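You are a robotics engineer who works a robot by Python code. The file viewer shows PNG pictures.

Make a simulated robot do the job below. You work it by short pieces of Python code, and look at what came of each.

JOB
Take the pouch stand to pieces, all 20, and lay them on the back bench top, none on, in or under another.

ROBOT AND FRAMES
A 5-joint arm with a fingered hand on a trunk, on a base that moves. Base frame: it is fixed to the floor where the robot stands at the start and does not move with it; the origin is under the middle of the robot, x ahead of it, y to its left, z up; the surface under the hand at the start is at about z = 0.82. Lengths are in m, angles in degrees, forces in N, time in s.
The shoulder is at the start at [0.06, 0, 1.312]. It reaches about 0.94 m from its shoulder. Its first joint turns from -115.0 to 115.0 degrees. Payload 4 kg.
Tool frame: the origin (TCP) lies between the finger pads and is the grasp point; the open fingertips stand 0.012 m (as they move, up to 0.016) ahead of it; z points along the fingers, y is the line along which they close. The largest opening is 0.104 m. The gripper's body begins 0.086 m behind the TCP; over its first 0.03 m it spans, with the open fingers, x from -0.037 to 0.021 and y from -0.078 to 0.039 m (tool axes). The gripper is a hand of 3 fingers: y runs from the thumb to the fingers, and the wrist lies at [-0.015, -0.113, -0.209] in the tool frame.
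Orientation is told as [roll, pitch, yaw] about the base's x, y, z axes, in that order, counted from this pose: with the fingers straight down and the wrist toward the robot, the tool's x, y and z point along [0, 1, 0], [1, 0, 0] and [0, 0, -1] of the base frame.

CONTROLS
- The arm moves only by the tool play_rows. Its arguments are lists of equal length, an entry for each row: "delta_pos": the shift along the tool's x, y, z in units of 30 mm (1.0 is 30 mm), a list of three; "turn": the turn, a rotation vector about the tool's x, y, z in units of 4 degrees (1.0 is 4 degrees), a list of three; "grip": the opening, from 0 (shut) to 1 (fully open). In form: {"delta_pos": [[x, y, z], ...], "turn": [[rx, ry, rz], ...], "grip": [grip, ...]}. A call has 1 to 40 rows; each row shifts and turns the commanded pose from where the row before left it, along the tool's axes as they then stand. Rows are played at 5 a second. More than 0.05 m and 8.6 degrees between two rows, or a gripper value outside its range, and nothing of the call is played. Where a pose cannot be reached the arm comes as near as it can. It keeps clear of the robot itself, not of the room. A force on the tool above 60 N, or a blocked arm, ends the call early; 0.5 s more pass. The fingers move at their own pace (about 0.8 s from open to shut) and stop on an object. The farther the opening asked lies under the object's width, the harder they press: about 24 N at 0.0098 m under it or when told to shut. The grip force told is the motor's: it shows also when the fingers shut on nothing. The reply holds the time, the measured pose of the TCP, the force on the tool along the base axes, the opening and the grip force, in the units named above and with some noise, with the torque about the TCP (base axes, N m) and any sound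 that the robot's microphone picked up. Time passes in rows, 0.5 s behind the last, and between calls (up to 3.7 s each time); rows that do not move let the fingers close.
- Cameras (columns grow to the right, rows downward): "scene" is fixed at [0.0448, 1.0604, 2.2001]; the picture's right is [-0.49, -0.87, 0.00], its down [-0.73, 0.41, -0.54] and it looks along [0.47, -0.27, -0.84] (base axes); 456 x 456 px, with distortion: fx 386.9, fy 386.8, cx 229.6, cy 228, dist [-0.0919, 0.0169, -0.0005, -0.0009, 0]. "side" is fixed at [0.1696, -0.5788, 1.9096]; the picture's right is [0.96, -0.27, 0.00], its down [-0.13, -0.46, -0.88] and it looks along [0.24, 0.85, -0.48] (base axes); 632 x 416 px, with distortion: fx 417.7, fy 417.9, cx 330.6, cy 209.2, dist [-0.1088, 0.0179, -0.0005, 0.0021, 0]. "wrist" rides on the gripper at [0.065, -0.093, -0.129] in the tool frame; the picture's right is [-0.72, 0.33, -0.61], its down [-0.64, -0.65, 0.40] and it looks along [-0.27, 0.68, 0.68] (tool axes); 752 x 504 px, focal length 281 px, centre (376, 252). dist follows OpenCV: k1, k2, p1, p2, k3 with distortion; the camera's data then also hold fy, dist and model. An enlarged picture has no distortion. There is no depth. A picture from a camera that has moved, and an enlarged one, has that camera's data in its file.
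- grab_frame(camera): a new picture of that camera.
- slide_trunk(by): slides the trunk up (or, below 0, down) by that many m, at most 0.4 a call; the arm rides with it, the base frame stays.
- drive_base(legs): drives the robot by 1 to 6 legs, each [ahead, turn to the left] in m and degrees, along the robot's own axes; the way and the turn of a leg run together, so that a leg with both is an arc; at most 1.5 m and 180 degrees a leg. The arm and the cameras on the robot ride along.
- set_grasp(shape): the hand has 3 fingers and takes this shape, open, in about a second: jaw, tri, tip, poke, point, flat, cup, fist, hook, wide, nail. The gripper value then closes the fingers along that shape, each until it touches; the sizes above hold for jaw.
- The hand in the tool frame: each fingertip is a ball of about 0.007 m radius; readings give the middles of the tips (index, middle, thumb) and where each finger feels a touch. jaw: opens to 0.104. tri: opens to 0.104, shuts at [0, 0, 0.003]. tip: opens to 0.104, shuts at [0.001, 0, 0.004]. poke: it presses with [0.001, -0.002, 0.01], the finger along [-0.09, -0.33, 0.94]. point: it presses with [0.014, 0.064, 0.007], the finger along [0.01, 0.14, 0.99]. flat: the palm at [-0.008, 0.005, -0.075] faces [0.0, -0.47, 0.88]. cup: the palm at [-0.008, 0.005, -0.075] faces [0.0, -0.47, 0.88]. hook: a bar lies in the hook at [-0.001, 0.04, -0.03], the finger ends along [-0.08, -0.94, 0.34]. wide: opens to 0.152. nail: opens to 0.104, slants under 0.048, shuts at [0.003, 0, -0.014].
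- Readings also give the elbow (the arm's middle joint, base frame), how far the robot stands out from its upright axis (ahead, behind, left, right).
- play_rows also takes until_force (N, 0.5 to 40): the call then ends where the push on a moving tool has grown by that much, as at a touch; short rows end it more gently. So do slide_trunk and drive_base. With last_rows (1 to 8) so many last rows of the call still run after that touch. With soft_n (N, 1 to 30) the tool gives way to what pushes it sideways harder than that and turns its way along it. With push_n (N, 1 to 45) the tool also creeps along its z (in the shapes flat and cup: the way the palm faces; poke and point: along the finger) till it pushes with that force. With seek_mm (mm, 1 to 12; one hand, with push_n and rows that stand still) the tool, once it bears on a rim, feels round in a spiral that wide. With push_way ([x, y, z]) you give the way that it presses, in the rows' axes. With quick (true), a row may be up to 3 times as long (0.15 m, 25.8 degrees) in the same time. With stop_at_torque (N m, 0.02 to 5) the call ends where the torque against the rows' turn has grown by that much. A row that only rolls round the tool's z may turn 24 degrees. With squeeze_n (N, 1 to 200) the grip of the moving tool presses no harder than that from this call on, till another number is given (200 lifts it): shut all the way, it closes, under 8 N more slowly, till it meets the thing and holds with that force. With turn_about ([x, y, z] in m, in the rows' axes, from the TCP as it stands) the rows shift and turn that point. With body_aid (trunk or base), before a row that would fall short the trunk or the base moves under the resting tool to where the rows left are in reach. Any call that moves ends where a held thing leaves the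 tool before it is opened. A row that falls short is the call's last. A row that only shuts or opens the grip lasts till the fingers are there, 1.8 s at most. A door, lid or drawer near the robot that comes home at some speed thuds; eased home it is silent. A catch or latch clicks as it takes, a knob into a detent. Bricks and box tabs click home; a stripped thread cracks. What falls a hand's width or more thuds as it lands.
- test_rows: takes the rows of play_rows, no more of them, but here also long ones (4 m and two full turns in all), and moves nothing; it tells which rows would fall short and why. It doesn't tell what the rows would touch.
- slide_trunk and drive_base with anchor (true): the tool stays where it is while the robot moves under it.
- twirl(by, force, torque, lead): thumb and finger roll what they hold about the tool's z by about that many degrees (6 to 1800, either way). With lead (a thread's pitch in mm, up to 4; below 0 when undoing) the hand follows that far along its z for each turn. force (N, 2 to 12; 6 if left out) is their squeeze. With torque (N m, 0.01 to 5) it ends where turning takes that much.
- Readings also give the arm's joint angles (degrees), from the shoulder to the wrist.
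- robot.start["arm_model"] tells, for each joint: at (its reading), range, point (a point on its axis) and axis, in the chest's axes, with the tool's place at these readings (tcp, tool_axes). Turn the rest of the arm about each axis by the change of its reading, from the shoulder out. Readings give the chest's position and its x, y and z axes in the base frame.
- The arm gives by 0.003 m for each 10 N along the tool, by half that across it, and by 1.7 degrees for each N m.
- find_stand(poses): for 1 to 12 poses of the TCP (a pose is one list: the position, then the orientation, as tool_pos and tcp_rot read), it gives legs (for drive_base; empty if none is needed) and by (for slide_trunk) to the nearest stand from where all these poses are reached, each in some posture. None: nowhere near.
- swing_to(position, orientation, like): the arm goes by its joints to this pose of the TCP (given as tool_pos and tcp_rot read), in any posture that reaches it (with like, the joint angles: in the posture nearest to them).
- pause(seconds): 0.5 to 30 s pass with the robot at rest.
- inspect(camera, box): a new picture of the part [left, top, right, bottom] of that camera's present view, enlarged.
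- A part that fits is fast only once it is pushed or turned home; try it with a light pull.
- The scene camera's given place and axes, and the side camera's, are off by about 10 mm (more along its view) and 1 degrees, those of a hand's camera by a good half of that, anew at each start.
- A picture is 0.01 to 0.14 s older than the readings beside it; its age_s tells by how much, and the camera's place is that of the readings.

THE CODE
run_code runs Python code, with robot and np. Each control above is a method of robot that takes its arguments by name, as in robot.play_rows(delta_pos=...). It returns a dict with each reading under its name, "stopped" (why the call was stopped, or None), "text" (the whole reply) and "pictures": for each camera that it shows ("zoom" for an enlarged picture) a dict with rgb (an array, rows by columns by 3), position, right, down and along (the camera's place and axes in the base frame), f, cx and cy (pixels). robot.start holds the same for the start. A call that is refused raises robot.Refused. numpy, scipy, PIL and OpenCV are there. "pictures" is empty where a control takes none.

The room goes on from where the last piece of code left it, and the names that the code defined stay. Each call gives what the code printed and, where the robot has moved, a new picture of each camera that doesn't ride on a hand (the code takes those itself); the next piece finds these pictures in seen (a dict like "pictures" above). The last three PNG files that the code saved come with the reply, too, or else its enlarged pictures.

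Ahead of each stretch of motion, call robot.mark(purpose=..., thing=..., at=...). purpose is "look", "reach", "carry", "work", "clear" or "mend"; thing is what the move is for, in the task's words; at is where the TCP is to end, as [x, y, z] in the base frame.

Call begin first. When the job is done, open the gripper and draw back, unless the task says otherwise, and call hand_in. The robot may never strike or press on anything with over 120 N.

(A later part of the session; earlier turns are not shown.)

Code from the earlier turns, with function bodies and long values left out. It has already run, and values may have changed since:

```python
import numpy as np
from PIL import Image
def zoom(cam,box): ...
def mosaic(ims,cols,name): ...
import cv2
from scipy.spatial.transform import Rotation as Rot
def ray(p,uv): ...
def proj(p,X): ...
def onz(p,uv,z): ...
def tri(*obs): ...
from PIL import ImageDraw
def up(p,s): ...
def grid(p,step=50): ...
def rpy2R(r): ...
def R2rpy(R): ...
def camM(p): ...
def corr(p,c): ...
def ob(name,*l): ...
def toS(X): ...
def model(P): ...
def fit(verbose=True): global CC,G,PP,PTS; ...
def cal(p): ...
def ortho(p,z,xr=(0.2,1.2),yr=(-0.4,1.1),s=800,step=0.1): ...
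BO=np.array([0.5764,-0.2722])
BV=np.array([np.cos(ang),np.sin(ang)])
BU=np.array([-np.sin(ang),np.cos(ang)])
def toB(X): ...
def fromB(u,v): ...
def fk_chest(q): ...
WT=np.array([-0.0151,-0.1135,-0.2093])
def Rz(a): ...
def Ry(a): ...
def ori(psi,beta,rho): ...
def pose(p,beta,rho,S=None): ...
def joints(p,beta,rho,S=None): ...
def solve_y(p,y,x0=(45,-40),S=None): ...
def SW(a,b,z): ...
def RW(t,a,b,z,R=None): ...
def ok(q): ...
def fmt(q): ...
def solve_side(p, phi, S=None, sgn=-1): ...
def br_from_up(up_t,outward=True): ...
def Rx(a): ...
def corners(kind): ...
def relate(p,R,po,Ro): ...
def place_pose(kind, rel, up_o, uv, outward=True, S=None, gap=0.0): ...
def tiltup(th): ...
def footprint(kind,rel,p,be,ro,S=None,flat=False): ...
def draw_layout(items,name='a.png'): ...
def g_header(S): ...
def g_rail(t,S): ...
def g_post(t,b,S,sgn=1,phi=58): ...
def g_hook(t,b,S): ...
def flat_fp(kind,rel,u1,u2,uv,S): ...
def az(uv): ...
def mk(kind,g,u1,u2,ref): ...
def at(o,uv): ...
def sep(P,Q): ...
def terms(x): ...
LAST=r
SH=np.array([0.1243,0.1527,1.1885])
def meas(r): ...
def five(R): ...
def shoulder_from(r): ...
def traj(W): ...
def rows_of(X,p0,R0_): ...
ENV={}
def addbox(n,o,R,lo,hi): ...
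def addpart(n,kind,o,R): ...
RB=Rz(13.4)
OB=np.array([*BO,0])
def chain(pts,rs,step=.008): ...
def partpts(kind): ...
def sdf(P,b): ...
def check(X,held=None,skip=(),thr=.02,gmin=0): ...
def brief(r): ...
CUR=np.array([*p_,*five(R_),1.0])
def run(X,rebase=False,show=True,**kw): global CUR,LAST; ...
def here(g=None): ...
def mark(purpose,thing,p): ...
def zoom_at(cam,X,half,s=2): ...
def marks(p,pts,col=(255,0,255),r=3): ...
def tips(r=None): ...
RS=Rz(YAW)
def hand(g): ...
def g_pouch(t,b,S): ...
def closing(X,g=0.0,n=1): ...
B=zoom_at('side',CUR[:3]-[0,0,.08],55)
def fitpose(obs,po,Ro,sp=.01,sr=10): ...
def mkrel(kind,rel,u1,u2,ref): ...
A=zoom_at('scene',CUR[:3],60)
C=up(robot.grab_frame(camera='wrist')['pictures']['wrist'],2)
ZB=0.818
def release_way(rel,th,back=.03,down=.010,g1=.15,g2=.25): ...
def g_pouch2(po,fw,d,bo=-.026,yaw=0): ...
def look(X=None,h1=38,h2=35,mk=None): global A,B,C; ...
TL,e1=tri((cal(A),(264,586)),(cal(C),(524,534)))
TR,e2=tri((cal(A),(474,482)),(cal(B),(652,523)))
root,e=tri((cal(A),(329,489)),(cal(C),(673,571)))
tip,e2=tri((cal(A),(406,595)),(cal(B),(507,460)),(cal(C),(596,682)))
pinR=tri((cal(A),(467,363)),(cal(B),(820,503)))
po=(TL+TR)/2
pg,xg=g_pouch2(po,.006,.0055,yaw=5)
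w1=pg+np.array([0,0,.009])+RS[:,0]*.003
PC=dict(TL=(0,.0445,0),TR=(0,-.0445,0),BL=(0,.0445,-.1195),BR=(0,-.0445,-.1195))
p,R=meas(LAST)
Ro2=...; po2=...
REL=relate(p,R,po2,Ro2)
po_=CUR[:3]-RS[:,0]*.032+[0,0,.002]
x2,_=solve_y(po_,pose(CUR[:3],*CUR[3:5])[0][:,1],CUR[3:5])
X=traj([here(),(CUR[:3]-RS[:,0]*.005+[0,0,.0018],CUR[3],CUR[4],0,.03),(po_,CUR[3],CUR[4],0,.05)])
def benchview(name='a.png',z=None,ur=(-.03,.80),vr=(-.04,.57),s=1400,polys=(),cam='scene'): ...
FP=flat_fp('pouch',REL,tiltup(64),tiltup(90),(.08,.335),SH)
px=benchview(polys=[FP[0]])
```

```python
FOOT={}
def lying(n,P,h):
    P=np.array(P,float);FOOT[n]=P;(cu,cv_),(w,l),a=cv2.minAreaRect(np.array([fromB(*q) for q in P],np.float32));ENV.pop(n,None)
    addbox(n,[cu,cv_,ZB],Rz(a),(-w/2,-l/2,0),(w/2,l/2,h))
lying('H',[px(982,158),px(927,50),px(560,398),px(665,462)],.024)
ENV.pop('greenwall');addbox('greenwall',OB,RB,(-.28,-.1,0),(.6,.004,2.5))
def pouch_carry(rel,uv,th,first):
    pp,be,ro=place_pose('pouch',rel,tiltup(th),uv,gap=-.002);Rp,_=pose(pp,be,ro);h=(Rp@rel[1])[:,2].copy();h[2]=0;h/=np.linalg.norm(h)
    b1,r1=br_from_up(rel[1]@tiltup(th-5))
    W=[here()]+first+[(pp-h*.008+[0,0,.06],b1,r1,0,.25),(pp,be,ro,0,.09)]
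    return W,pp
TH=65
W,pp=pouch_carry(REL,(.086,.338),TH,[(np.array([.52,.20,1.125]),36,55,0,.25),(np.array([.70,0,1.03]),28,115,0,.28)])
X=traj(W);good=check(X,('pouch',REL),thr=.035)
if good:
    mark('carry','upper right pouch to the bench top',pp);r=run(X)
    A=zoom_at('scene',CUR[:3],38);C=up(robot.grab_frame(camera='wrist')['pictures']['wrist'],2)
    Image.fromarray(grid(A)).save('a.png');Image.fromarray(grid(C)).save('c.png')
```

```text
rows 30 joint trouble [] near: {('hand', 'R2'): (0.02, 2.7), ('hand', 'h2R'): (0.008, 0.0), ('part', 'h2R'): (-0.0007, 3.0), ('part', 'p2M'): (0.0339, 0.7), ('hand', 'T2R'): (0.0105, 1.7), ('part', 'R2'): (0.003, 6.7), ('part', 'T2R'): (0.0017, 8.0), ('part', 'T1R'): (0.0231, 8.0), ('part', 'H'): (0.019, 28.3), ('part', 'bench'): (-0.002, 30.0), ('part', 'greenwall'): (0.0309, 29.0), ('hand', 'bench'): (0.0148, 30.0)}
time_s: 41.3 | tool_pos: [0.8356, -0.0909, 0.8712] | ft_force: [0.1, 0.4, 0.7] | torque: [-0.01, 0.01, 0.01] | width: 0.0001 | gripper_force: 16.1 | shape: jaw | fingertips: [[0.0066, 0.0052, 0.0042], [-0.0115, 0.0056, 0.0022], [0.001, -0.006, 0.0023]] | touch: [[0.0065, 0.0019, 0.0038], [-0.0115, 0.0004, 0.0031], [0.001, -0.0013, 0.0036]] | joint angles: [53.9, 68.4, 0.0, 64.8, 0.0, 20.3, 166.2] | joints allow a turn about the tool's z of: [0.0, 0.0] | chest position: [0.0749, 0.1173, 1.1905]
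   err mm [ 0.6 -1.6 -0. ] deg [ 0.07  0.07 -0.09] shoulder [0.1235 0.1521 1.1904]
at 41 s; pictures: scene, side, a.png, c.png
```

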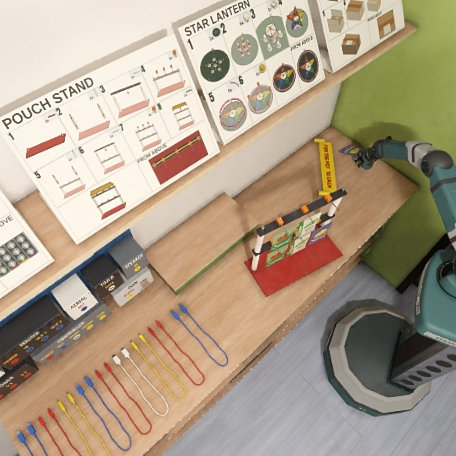

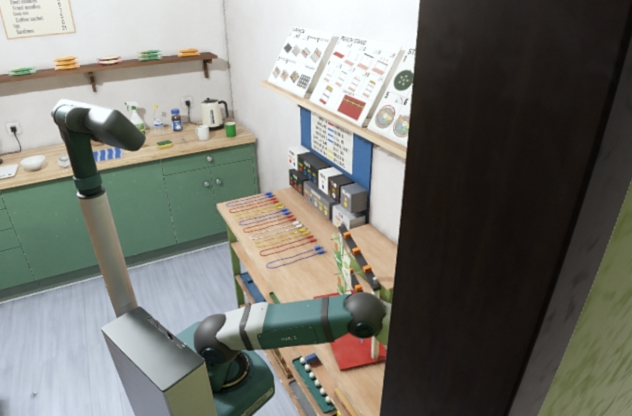

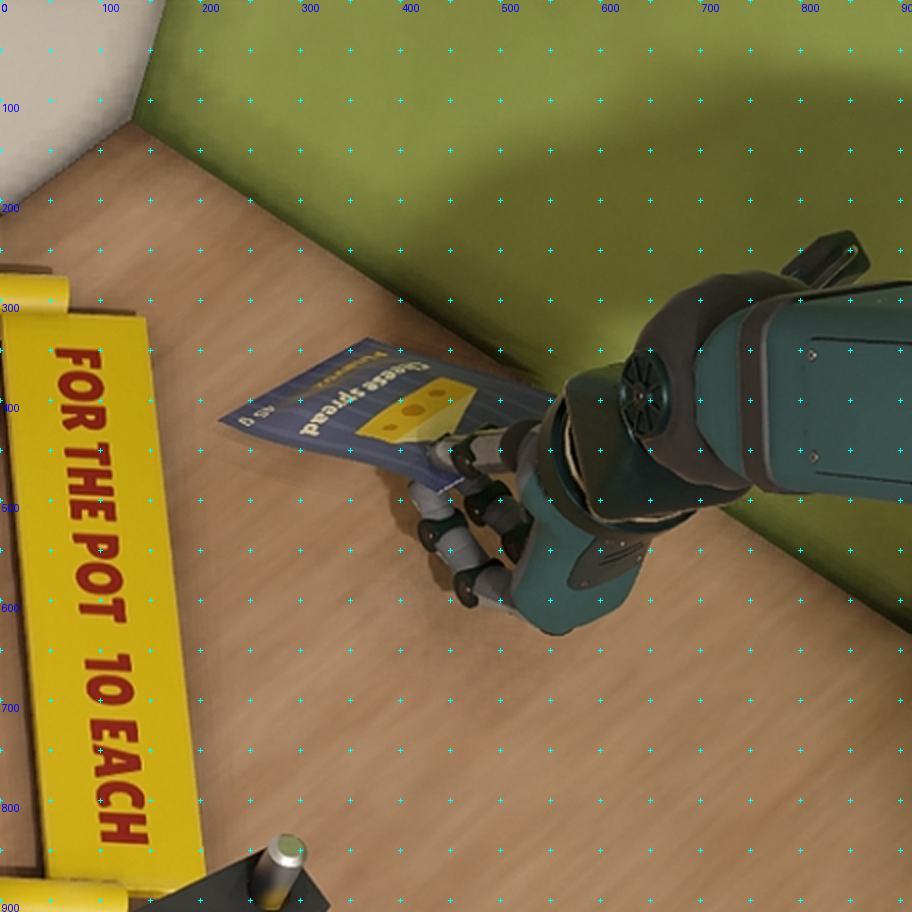

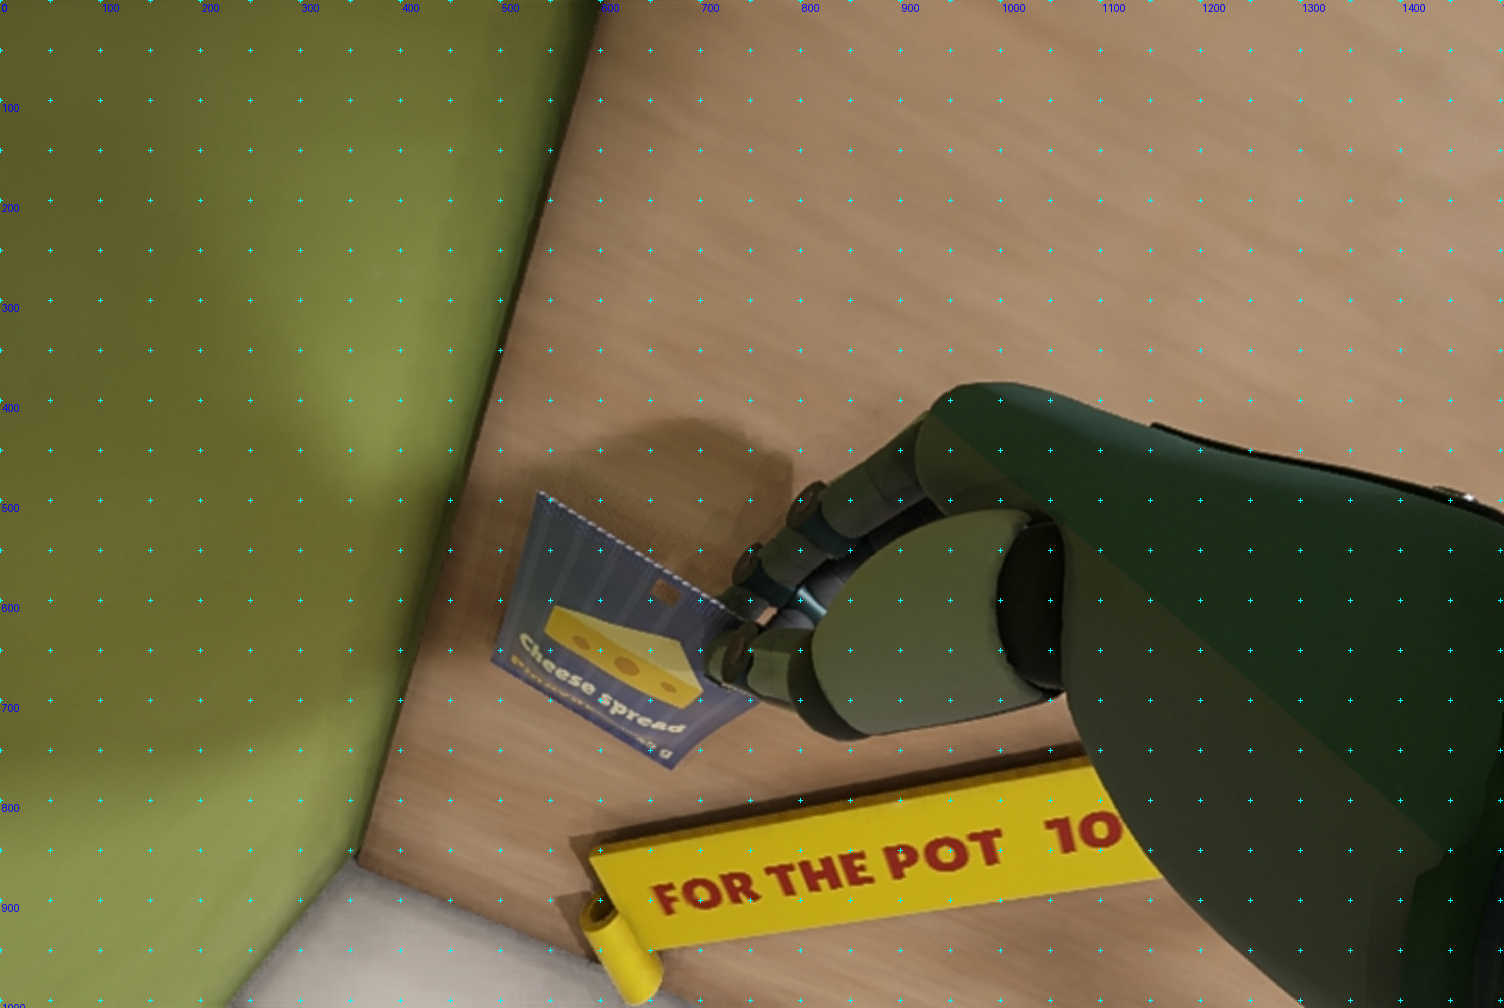

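```python
A=up(zoom('scene',[245,170,365,290]),2);B=up(zoom('side',[290,215,420,300]),2)
mk_=[RW(2,-.0595,b,.0098,RS@Ry(-6.2)) for b in(-.1,0,.1)]+[pinR[0],PTS['bFR'],PTS['bFL'],tip,root]+[PTS[k] for k in('p2M_TL','p2M_TR','p2L_TL','p2L_TR')]
Image.fromarray(grid(marks(A,mk_))).save('a.png');Image.fromarray(grid(marks(B,mk_))).save('b.png')
p,R=meas(LAST)
S1=zoom_at('scene',CUR[:3],38)
po2,Ro2=fitpose([(PC['TL'],C,(541,491)),(PC['TR'],S1,(439,492)),(PC['BL'],S1,(367,337)),(PC['BL'],C,(491,660)),(PC['BR'],S1,(218,419)),(PC['BR'],C,(671,769))],p+R@REL[0],R@REL[1],sp=.003)
print([(k,(po2+Ro2@v).round(4),toB(po2+Ro2@v).round(3)) for k,v in PC.items()])
```

```text
shift mm [ 1.4 -0.6 -2.3] turn [ 1.9  0.  -1.4] res mm [ 0.1  0.  -0.1 -0.2  0.2 -0.3  0.7  0.4  0.4 -0.2 -0.  -0.3]
[('TL', array([ 0.8376, -0.1633,  0.8691]), array([0.045, 0.279])), ('TR', array([ 0.829 , -0.0748,  0.8722]), array([0.133, 0.291])), ('BL', array([ 0.9453, -0.1512,  0.8188]), array([0.032, 0.387])), ('BR', array([ 0.9368, -0.0626,  0.822 ]), array([0.12 , 0.399]))]
at 41 s; pictures: a.png, b.png
```

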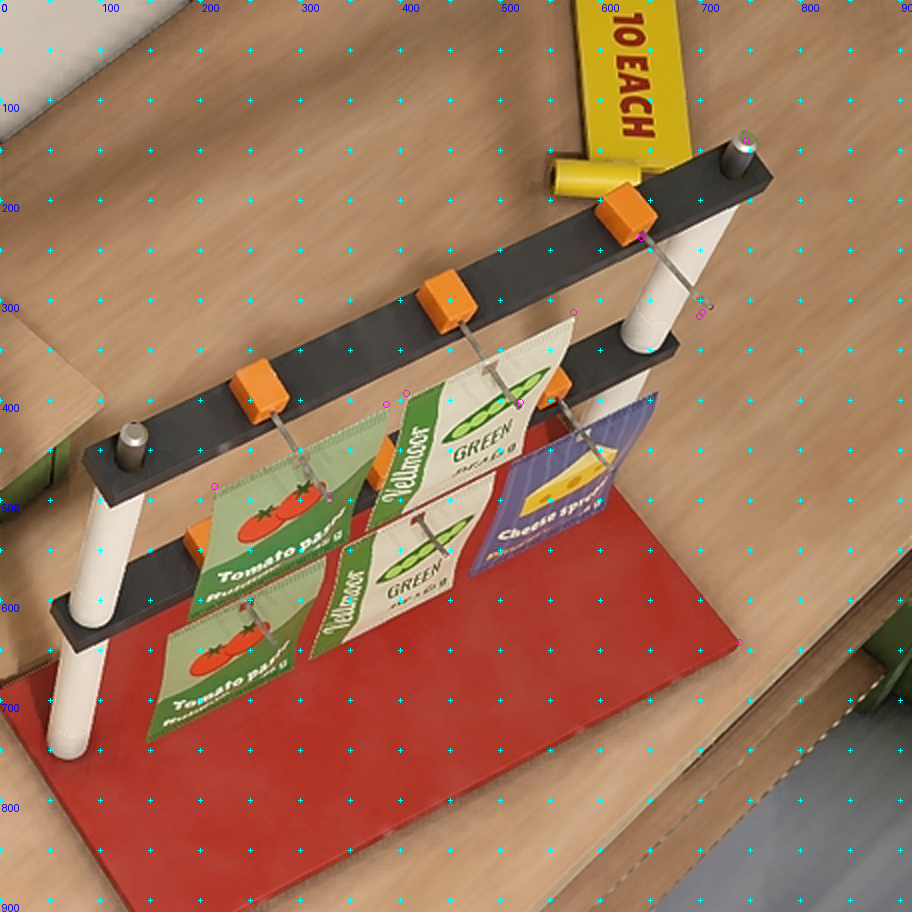

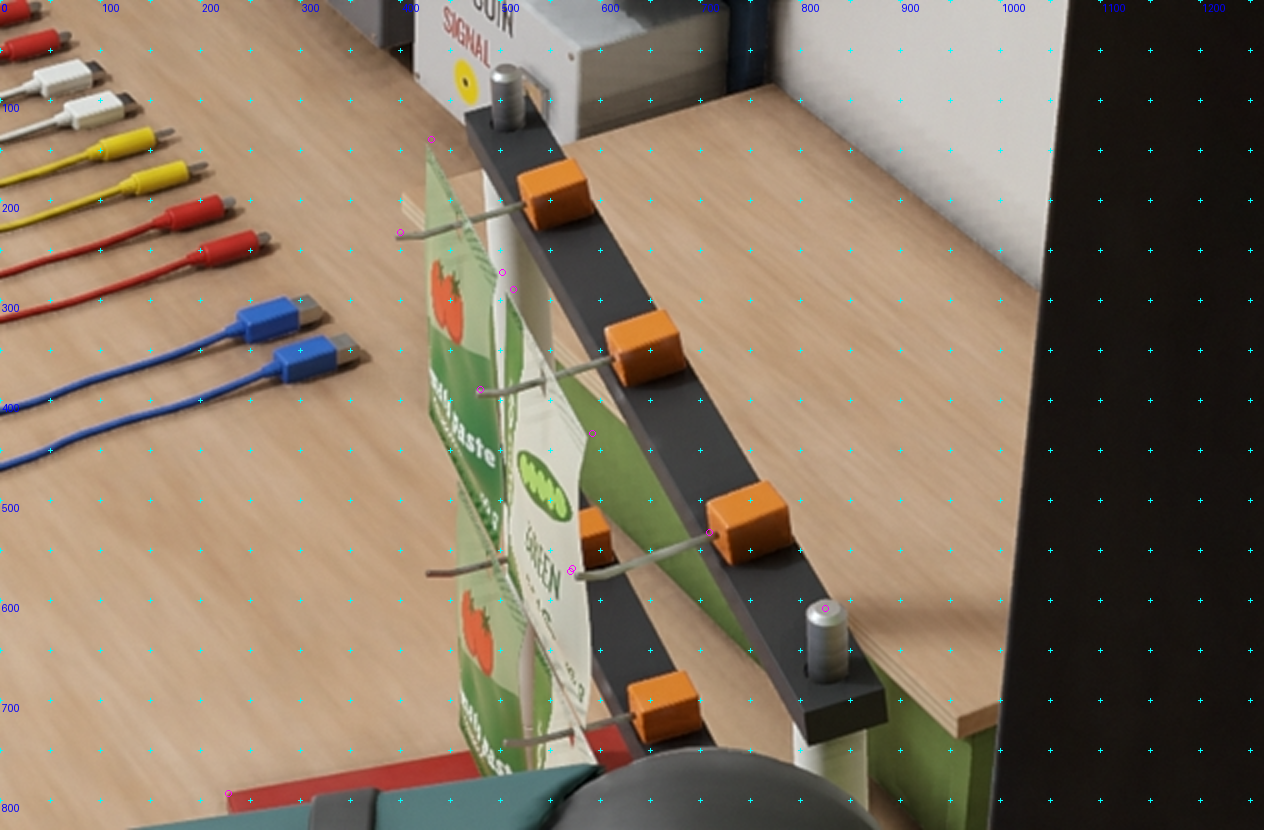

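```python
def check(X,held=None,skip=(),thr=.02,gmin=0,need=.008,allow={}):
    out={};bad=[]
    Xf=np.array([X[0]]+[a+(b-a)*t for a,b in zip(X[:-1],X[1:]) for t in (1/3,2/3,1)])
    for k,x in enumerate(Xf):
        R,_=pose(x[:3],x[3],x[4]);q,E,D=joints(x[:3],x[3],x[4])
        if not ok(q): bad.append((round(k/3,1),fmt(q)));continue
        H=hand(max(x[5],gmin));H[:,:3]=H[:,:3]@R.T+x[:3];H=np.vstack([H,chain([x[:3]+R@WT,E,SH],[.05,.065,.065])]);sets=[('hand',H)]
        if held: P=(partpts(held[0])@held[1][1].T+held[1][0])@R.T+x[:3];sets.append(('part',np.c_[P,np.zeros(len(P))]))
        for n,bs in ENV.items():
            if n in skip: continue
            for sn,Hs in sets:
                d=min((sdf(Hs[:,:3],b)-Hs[:,3]).min() for b in bs)
                if d<thr and d<out.get(sn+':'+n,(9,))[0]: out[sn+':'+n]=(round(float(d),4),round(k/3,1))
    viol={k:v for k,v in out.items() if v[0]<allow.get(k,need)}
    print('rows',len(X)-1,'near:',out,'JOINTS %s'%bad[:3] if bad else '','TOO NEAR %s'%viol if viol else '')
    return not bad and not viol
def tri2(*l):
    X,e=tri(*[(cal(p),uv) for p,uv in zip(l[::2],l[1::2])]);print(toS(X),e);return X
PO={'p2M':(tri2(A,(405,398),B,(508,292))+tri2(A,(574,317),B,(587,437)))/2,'p2L':(tri2(A,(213,492),B,(427,143))+tri2(A,(386,409),B,(497,276)))/2}
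for k in PO: addpart(k,'pouch',PO[k],RS)
pinL=tri2(A,(134,432),B,(506,73));pinR=tri2(A,(745,141),B,(826,609))
def release_way(rel,th,back=.024,down=.017,g1=.13,g2=.22,dth=20):
    p=CUR[:3].copy();R,_=pose(p,CUR[3],CUR[4]);h=(R@rel[1])[:,2].copy();h[2]=0;h/=np.linalg.norm(h)
    o=lambda t:br_from_up(rel[1]@tiltup(t))
    return [here(),(p+h*.001-[0,0,.003],*o(th-3),g1,.012),(p+h*back-[0,0,down],*o(th-dth),g2,.06),(p+h*(back+.02)+[0,0,.03],*o(th-dth-9),g2,.14)]
X=traj(release_way(REL,TH))
if check(X,allow={'hand:bench':.003}):
    mark('clear','upper right pouch',X[-1,:3]);r=run(X)
    po=PO['p2M'];pg,xg=g_pouch2(po,.006,.0055,yaw=6);pre=pg+np.array([0,0,.026])+RS[:,0]*.005
    X=traj([here(),(np.array([.62,.08,1.12]),33,65,.22,.3),(np.array([.535,.29,1.215]),40,42,.22,.3),(pre+[0,-.015,.022],*xg,.21,.25),(pre,*xg,.2,.12)])
    if r['stopped'] is None and check(X):
        mark('reach','upper middle pouch',pg);r=run(X)
        look(h1=45,mk=[po+RS@[0,s*.0445,0] for s in(-1,0,1)]+list(tips()));px=benchview('a.png')
```

```text
[-0.0603  0.0452  1.1485] [0.0003, 0.0003]
[-0.0612 -0.0446  1.1499] [0.0, 0.0]
[-0.0608  0.1452  1.1494] [0.0002, 0.0002]
[-0.0611  0.0558  1.1485] [0.0003, 0.0003]
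[-0.0253  0.1643  1.1627] [0.0003, 0.0003]
[-0.0253 -0.164   1.1629] [0.0001, 0.0001]
rows 15 near: {'hand:bench': (0.0094, 8.0)}  
time_s: 44.8 | tool_pos: [0.7925, -0.0968, 0.9009] | ft_force: [-0.6, 0.3, 0.0] | torque: [-0.01, -0.02, 0.02] | width: 0.0223 | gripper_force: 0.0 | shape: jaw | fingertips: [[0.0059, 0.0191, 0.0046], [-0.0107, 0.0177, 0.0041], [-0.0001, -0.0187, 0.0025]] | joint angles: [58.9, 69.5, 0.0, 50.3, 0.0, 48.2, 76.6] | joints allow a turn about the tool's z of: [0.0, 0.0] | chest position: [0.0749, 0.1173, 1.1904]
   err mm [ 1.1 -2.1 -0.3] deg [ 0.03 -0.01 -0.17] shoulder [0.1231 0.1511 1.1898]
rows 20 near: {'hand:h2M': (0.0108, 20.0), 'hand:p2M': (0.0128, 20.0), 'hand:R2': (0.0173, 20.0)}  
time_s: 49.1 | tool_pos: [0.5357, 0.4395, 1.1705] | ft_force: [0.5, -0.2, 0.5] | torque: [-0.02, -0.01, 0.03] | width: 0.0211 | gripper_force: 0.0 | shape: jaw | fingertips: [[0.0064, 0.0178, 0.005], [-0.0107, 0.0177, 0.0041], [0.0009, -0.0186, 0.0036]] | joint angles: [4.3, 1.5, 0.0, 123.1, 0.0, 13.2, 33.7] | joints allow a turn about the tool's z of: [0.0, 0.0] | chest position: [0.0748, 0.1176, 1.1905]
   err mm [-0.1 -2.6  0.8] deg [-0.24 -0.02 -0.03] shoulder [0.1231 0.1517 1.1913]
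at 49 s; pictures: scene, side, b.png, c.png, a.png
```

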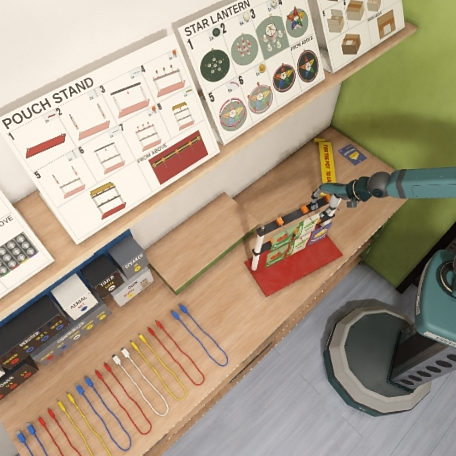

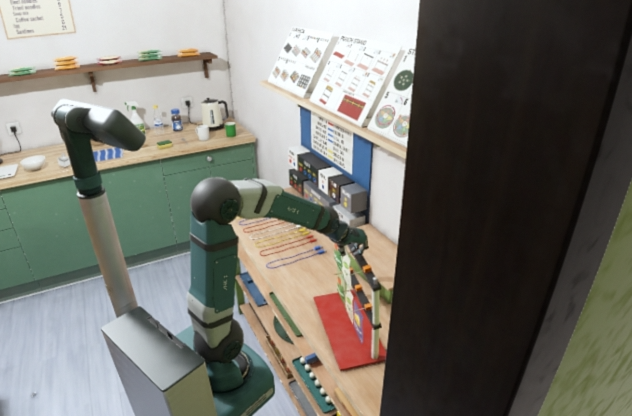

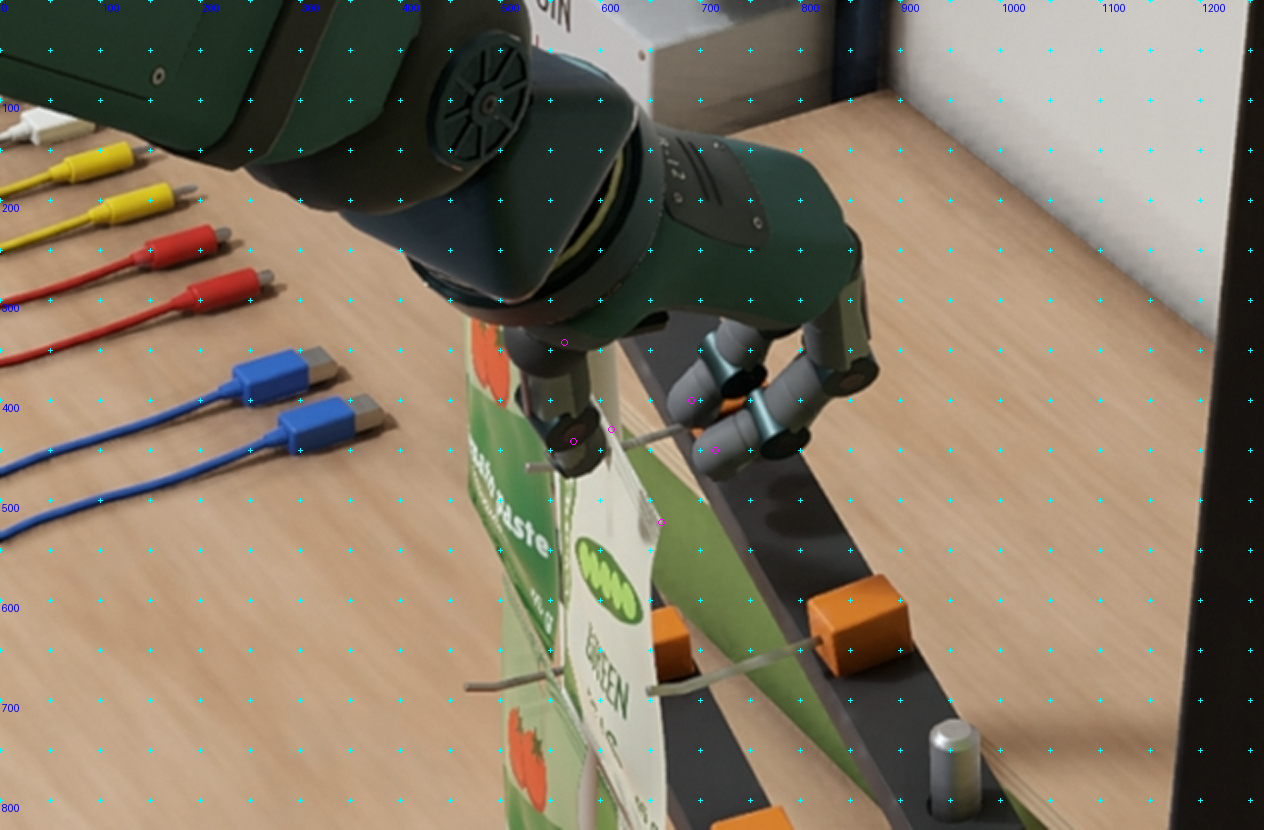

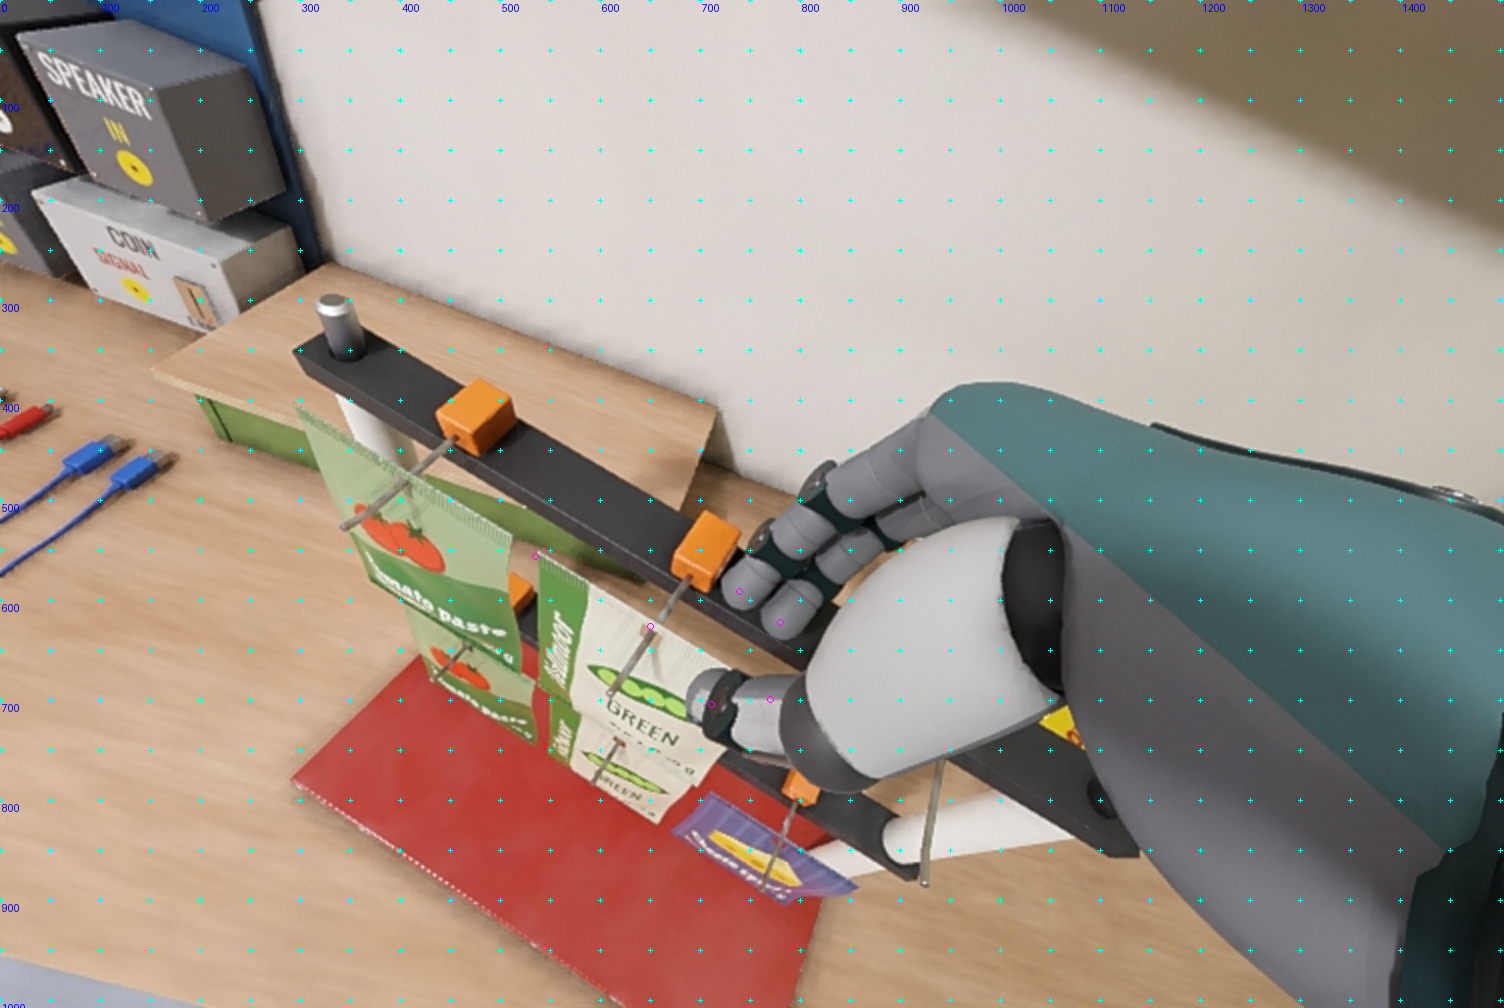

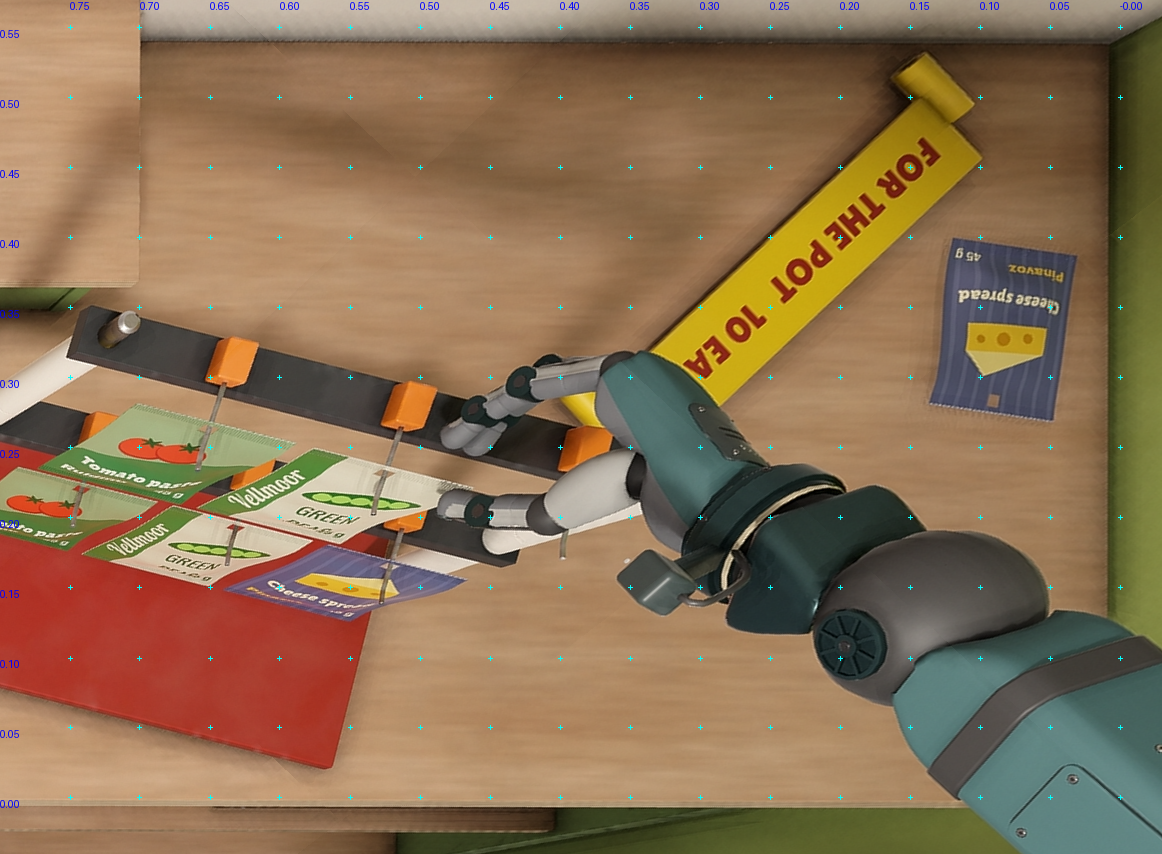

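```python
lying('p2R',[px(953,238),px(1077,255),px(1053,421),px(930,404)],.014)
SH[:]=[.1233,.1521,1.190];CUR[:3]+=[0,-.0013,-.0004]
def pouch_rel(po):
    p=CUR[:3];R,_=pose(p,CUR[3],CUR[4]);l=RS.T@(p-po);l[0]=0
    Ro=Rot.align_vectors([R[:,1]],[RS[:,0]])[0].as_matrix()@RS
    return relate(p,R,p-Ro@l,Ro)
def pinch_pouch(key,name,pg,xg):
    global REL
    w1=pg+np.array([0,0,.009])+RS[:,0]*.003
    X=traj([here(),(w1,*xg,.18,.05),(pg,*xg,.15,.03)])
    if not check(X,thr=.01,skip=(key,),need=-.004): return False
    mark('reach',name,pg);r=run(closing(X),squeeze_n=16)
    if r['stopped'] or None in r.get('touch',[None]): return False
    REL=pouch_rel(PO[key]);ENV.pop(key)
    e=CUR[:3]-RS[:,0]*.034+[0,0,.002]
    X=traj([here(),(CUR[:3]-RS[:,0]*.005+[0,0,.0018],CUR[3],CUR[4],0,.03),(e,CUR[3],CUR[4],0,.05)])
    mark('work',name+': slide it off its hook',e);r=run(X);return r['stopped'] is None
def heldpts(L): p,R=meas(LAST);return (np.array(L)@REL[1].T+REL[0])@R.T+p
pg,xg=g_pouch2(PO['p2M'],.006,.0055,yaw=6)
print(pinch_pouch('p2M','upper middle pouch',pg,xg))
look(X=CUR[:3]-[0,0,.03],h1=45,mk=heldpts(list(PC.values())))
FP=flat_fp('pouch',REL,tiltup(65),tiltup(90),(.205,.245),SH);print(FP,{k:round(sep(FP[0],cv2.boxPoints(cv2.minAreaRect(v.astype(np.float32)))),3) for k,v in FOOT.items()})
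W,pp=pouch_carry(REL,(.205,.245),TH,[(np.array([.475,.30,1.135]),40,42,0,.25),(np.array([.53,.13,1.08]),35,75,0,.3),(np.array([.66,.03,.99]),30,125,0,.3)])
X=traj(W);check(X,('pouch',REL),thr=.035,allow={'part:bench':-.004})
```

```text
rows 5 near: {'hand:h2M': (0.0042, 3.3), 'hand:R2': (-0.0015, 5.0)}  
time_s: 51.4 | tool_pos: [0.5319, 0.4421, 1.1428] | ft_force: [-0.7, 0.8, -0.6] | torque: [-0.03, 0.02, 0.01] | width: 0.0002 | gripper_force: 15.9 | shape: jaw | fingertips: [[0.0063, 0.0043, 0.0043], [-0.0103, 0.0051, 0.0027], [-0.0007, -0.0067, 0.0033]] | touch: [[0.005, 0.0003, 0.0039], [-0.0103, 0.0009, 0.0026], [0.0002, -0.0023, 0.0033]] | joint angles: [3.8, 3.4, 0.0, 125.8, 0.0, 8.4, 33.9] | joints allow a turn about the tool's z of: [0.0, 0.0] | chest position: [0.0747, 0.1175, 1.1904]
   err mm [ 1.1 -0.1 -0.9] deg [ 0.04 -0.2  -0.03] shoulder [0.1242 0.1521 1.1892]
time_s: 53.1 | tool_pos: [0.4971, 0.443, 1.1442] | ft_force: [-0.3, 0.4, -0.1] | torque: [-0.02, 0.02, -0.03] | width: 0.0002 | gripper_force: 15.9 | shape: jaw | fingertips: [[0.0051, 0.0034, 0.0038], [-0.0116, 0.0062, 0.0034], [-0.0022, -0.0067, 0.0029]] | touch: [[0.0055, -0.0015, 0.0046], [-0.0123, 0.0014, 0.0034], [-0.0009, -0.0029, 0.0024]] | joint angles: [1.6, -1.1, 0.0, 130.6, 0.0, 7.9, 34.1] | joints allow a turn about the tool's z of: [0.0, 0.0] | chest position: [0.0748, 0.1176, 1.1905]
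   err mm [ 0.3  0.3 -1.5] deg [ 0.25 -0.17 -0.15] shoulder [0.1232 0.1525 1.1882]
True
(array([[0.1516, 0.1828],
       [0.2408, 0.1712],
       [0.2562, 0.2902],
       [0.167 , 0.3018]]), array([ 0.7118, -0.0092,  0.8727]), np.float64(30.88978538627293), np.float64(161.97178239415368)) {'H': np.float64(0.011), 'p2R': np.float64(0.028)}
rows 28 near: {'hand:R2': (0.0225, 0.0), 'hand:h2M': (0.0093, 0.0), 'part:h2M': (0.0172, 0.0), 'hand:h2R': (-0.0077, 2.0), 'part:h2R': (0.0211, 3.7), 'hand:T2R': (0.034, 3.0), 'part:H': (0.004, 26.7), 'part:bench': (-0.002, 28.0), 'part:p2R': (0.0287, 28.0), 'hand:bench': (0.0113, 28.0)} JOINTS [(4.0, '[ 18 -15 146  10  42] !!!'), (4.3, '[ 19 -16 146  10  43] !!!'), (4.7, '[ 21 -16 147  10  44] !!!')] TOO NEAR {'hand:h2R': (-0.0077, 2.0), 'part:H': (0.004, 26.7)}
at 53 s; pictures: scene, side, a.png, b.png, c.png
```

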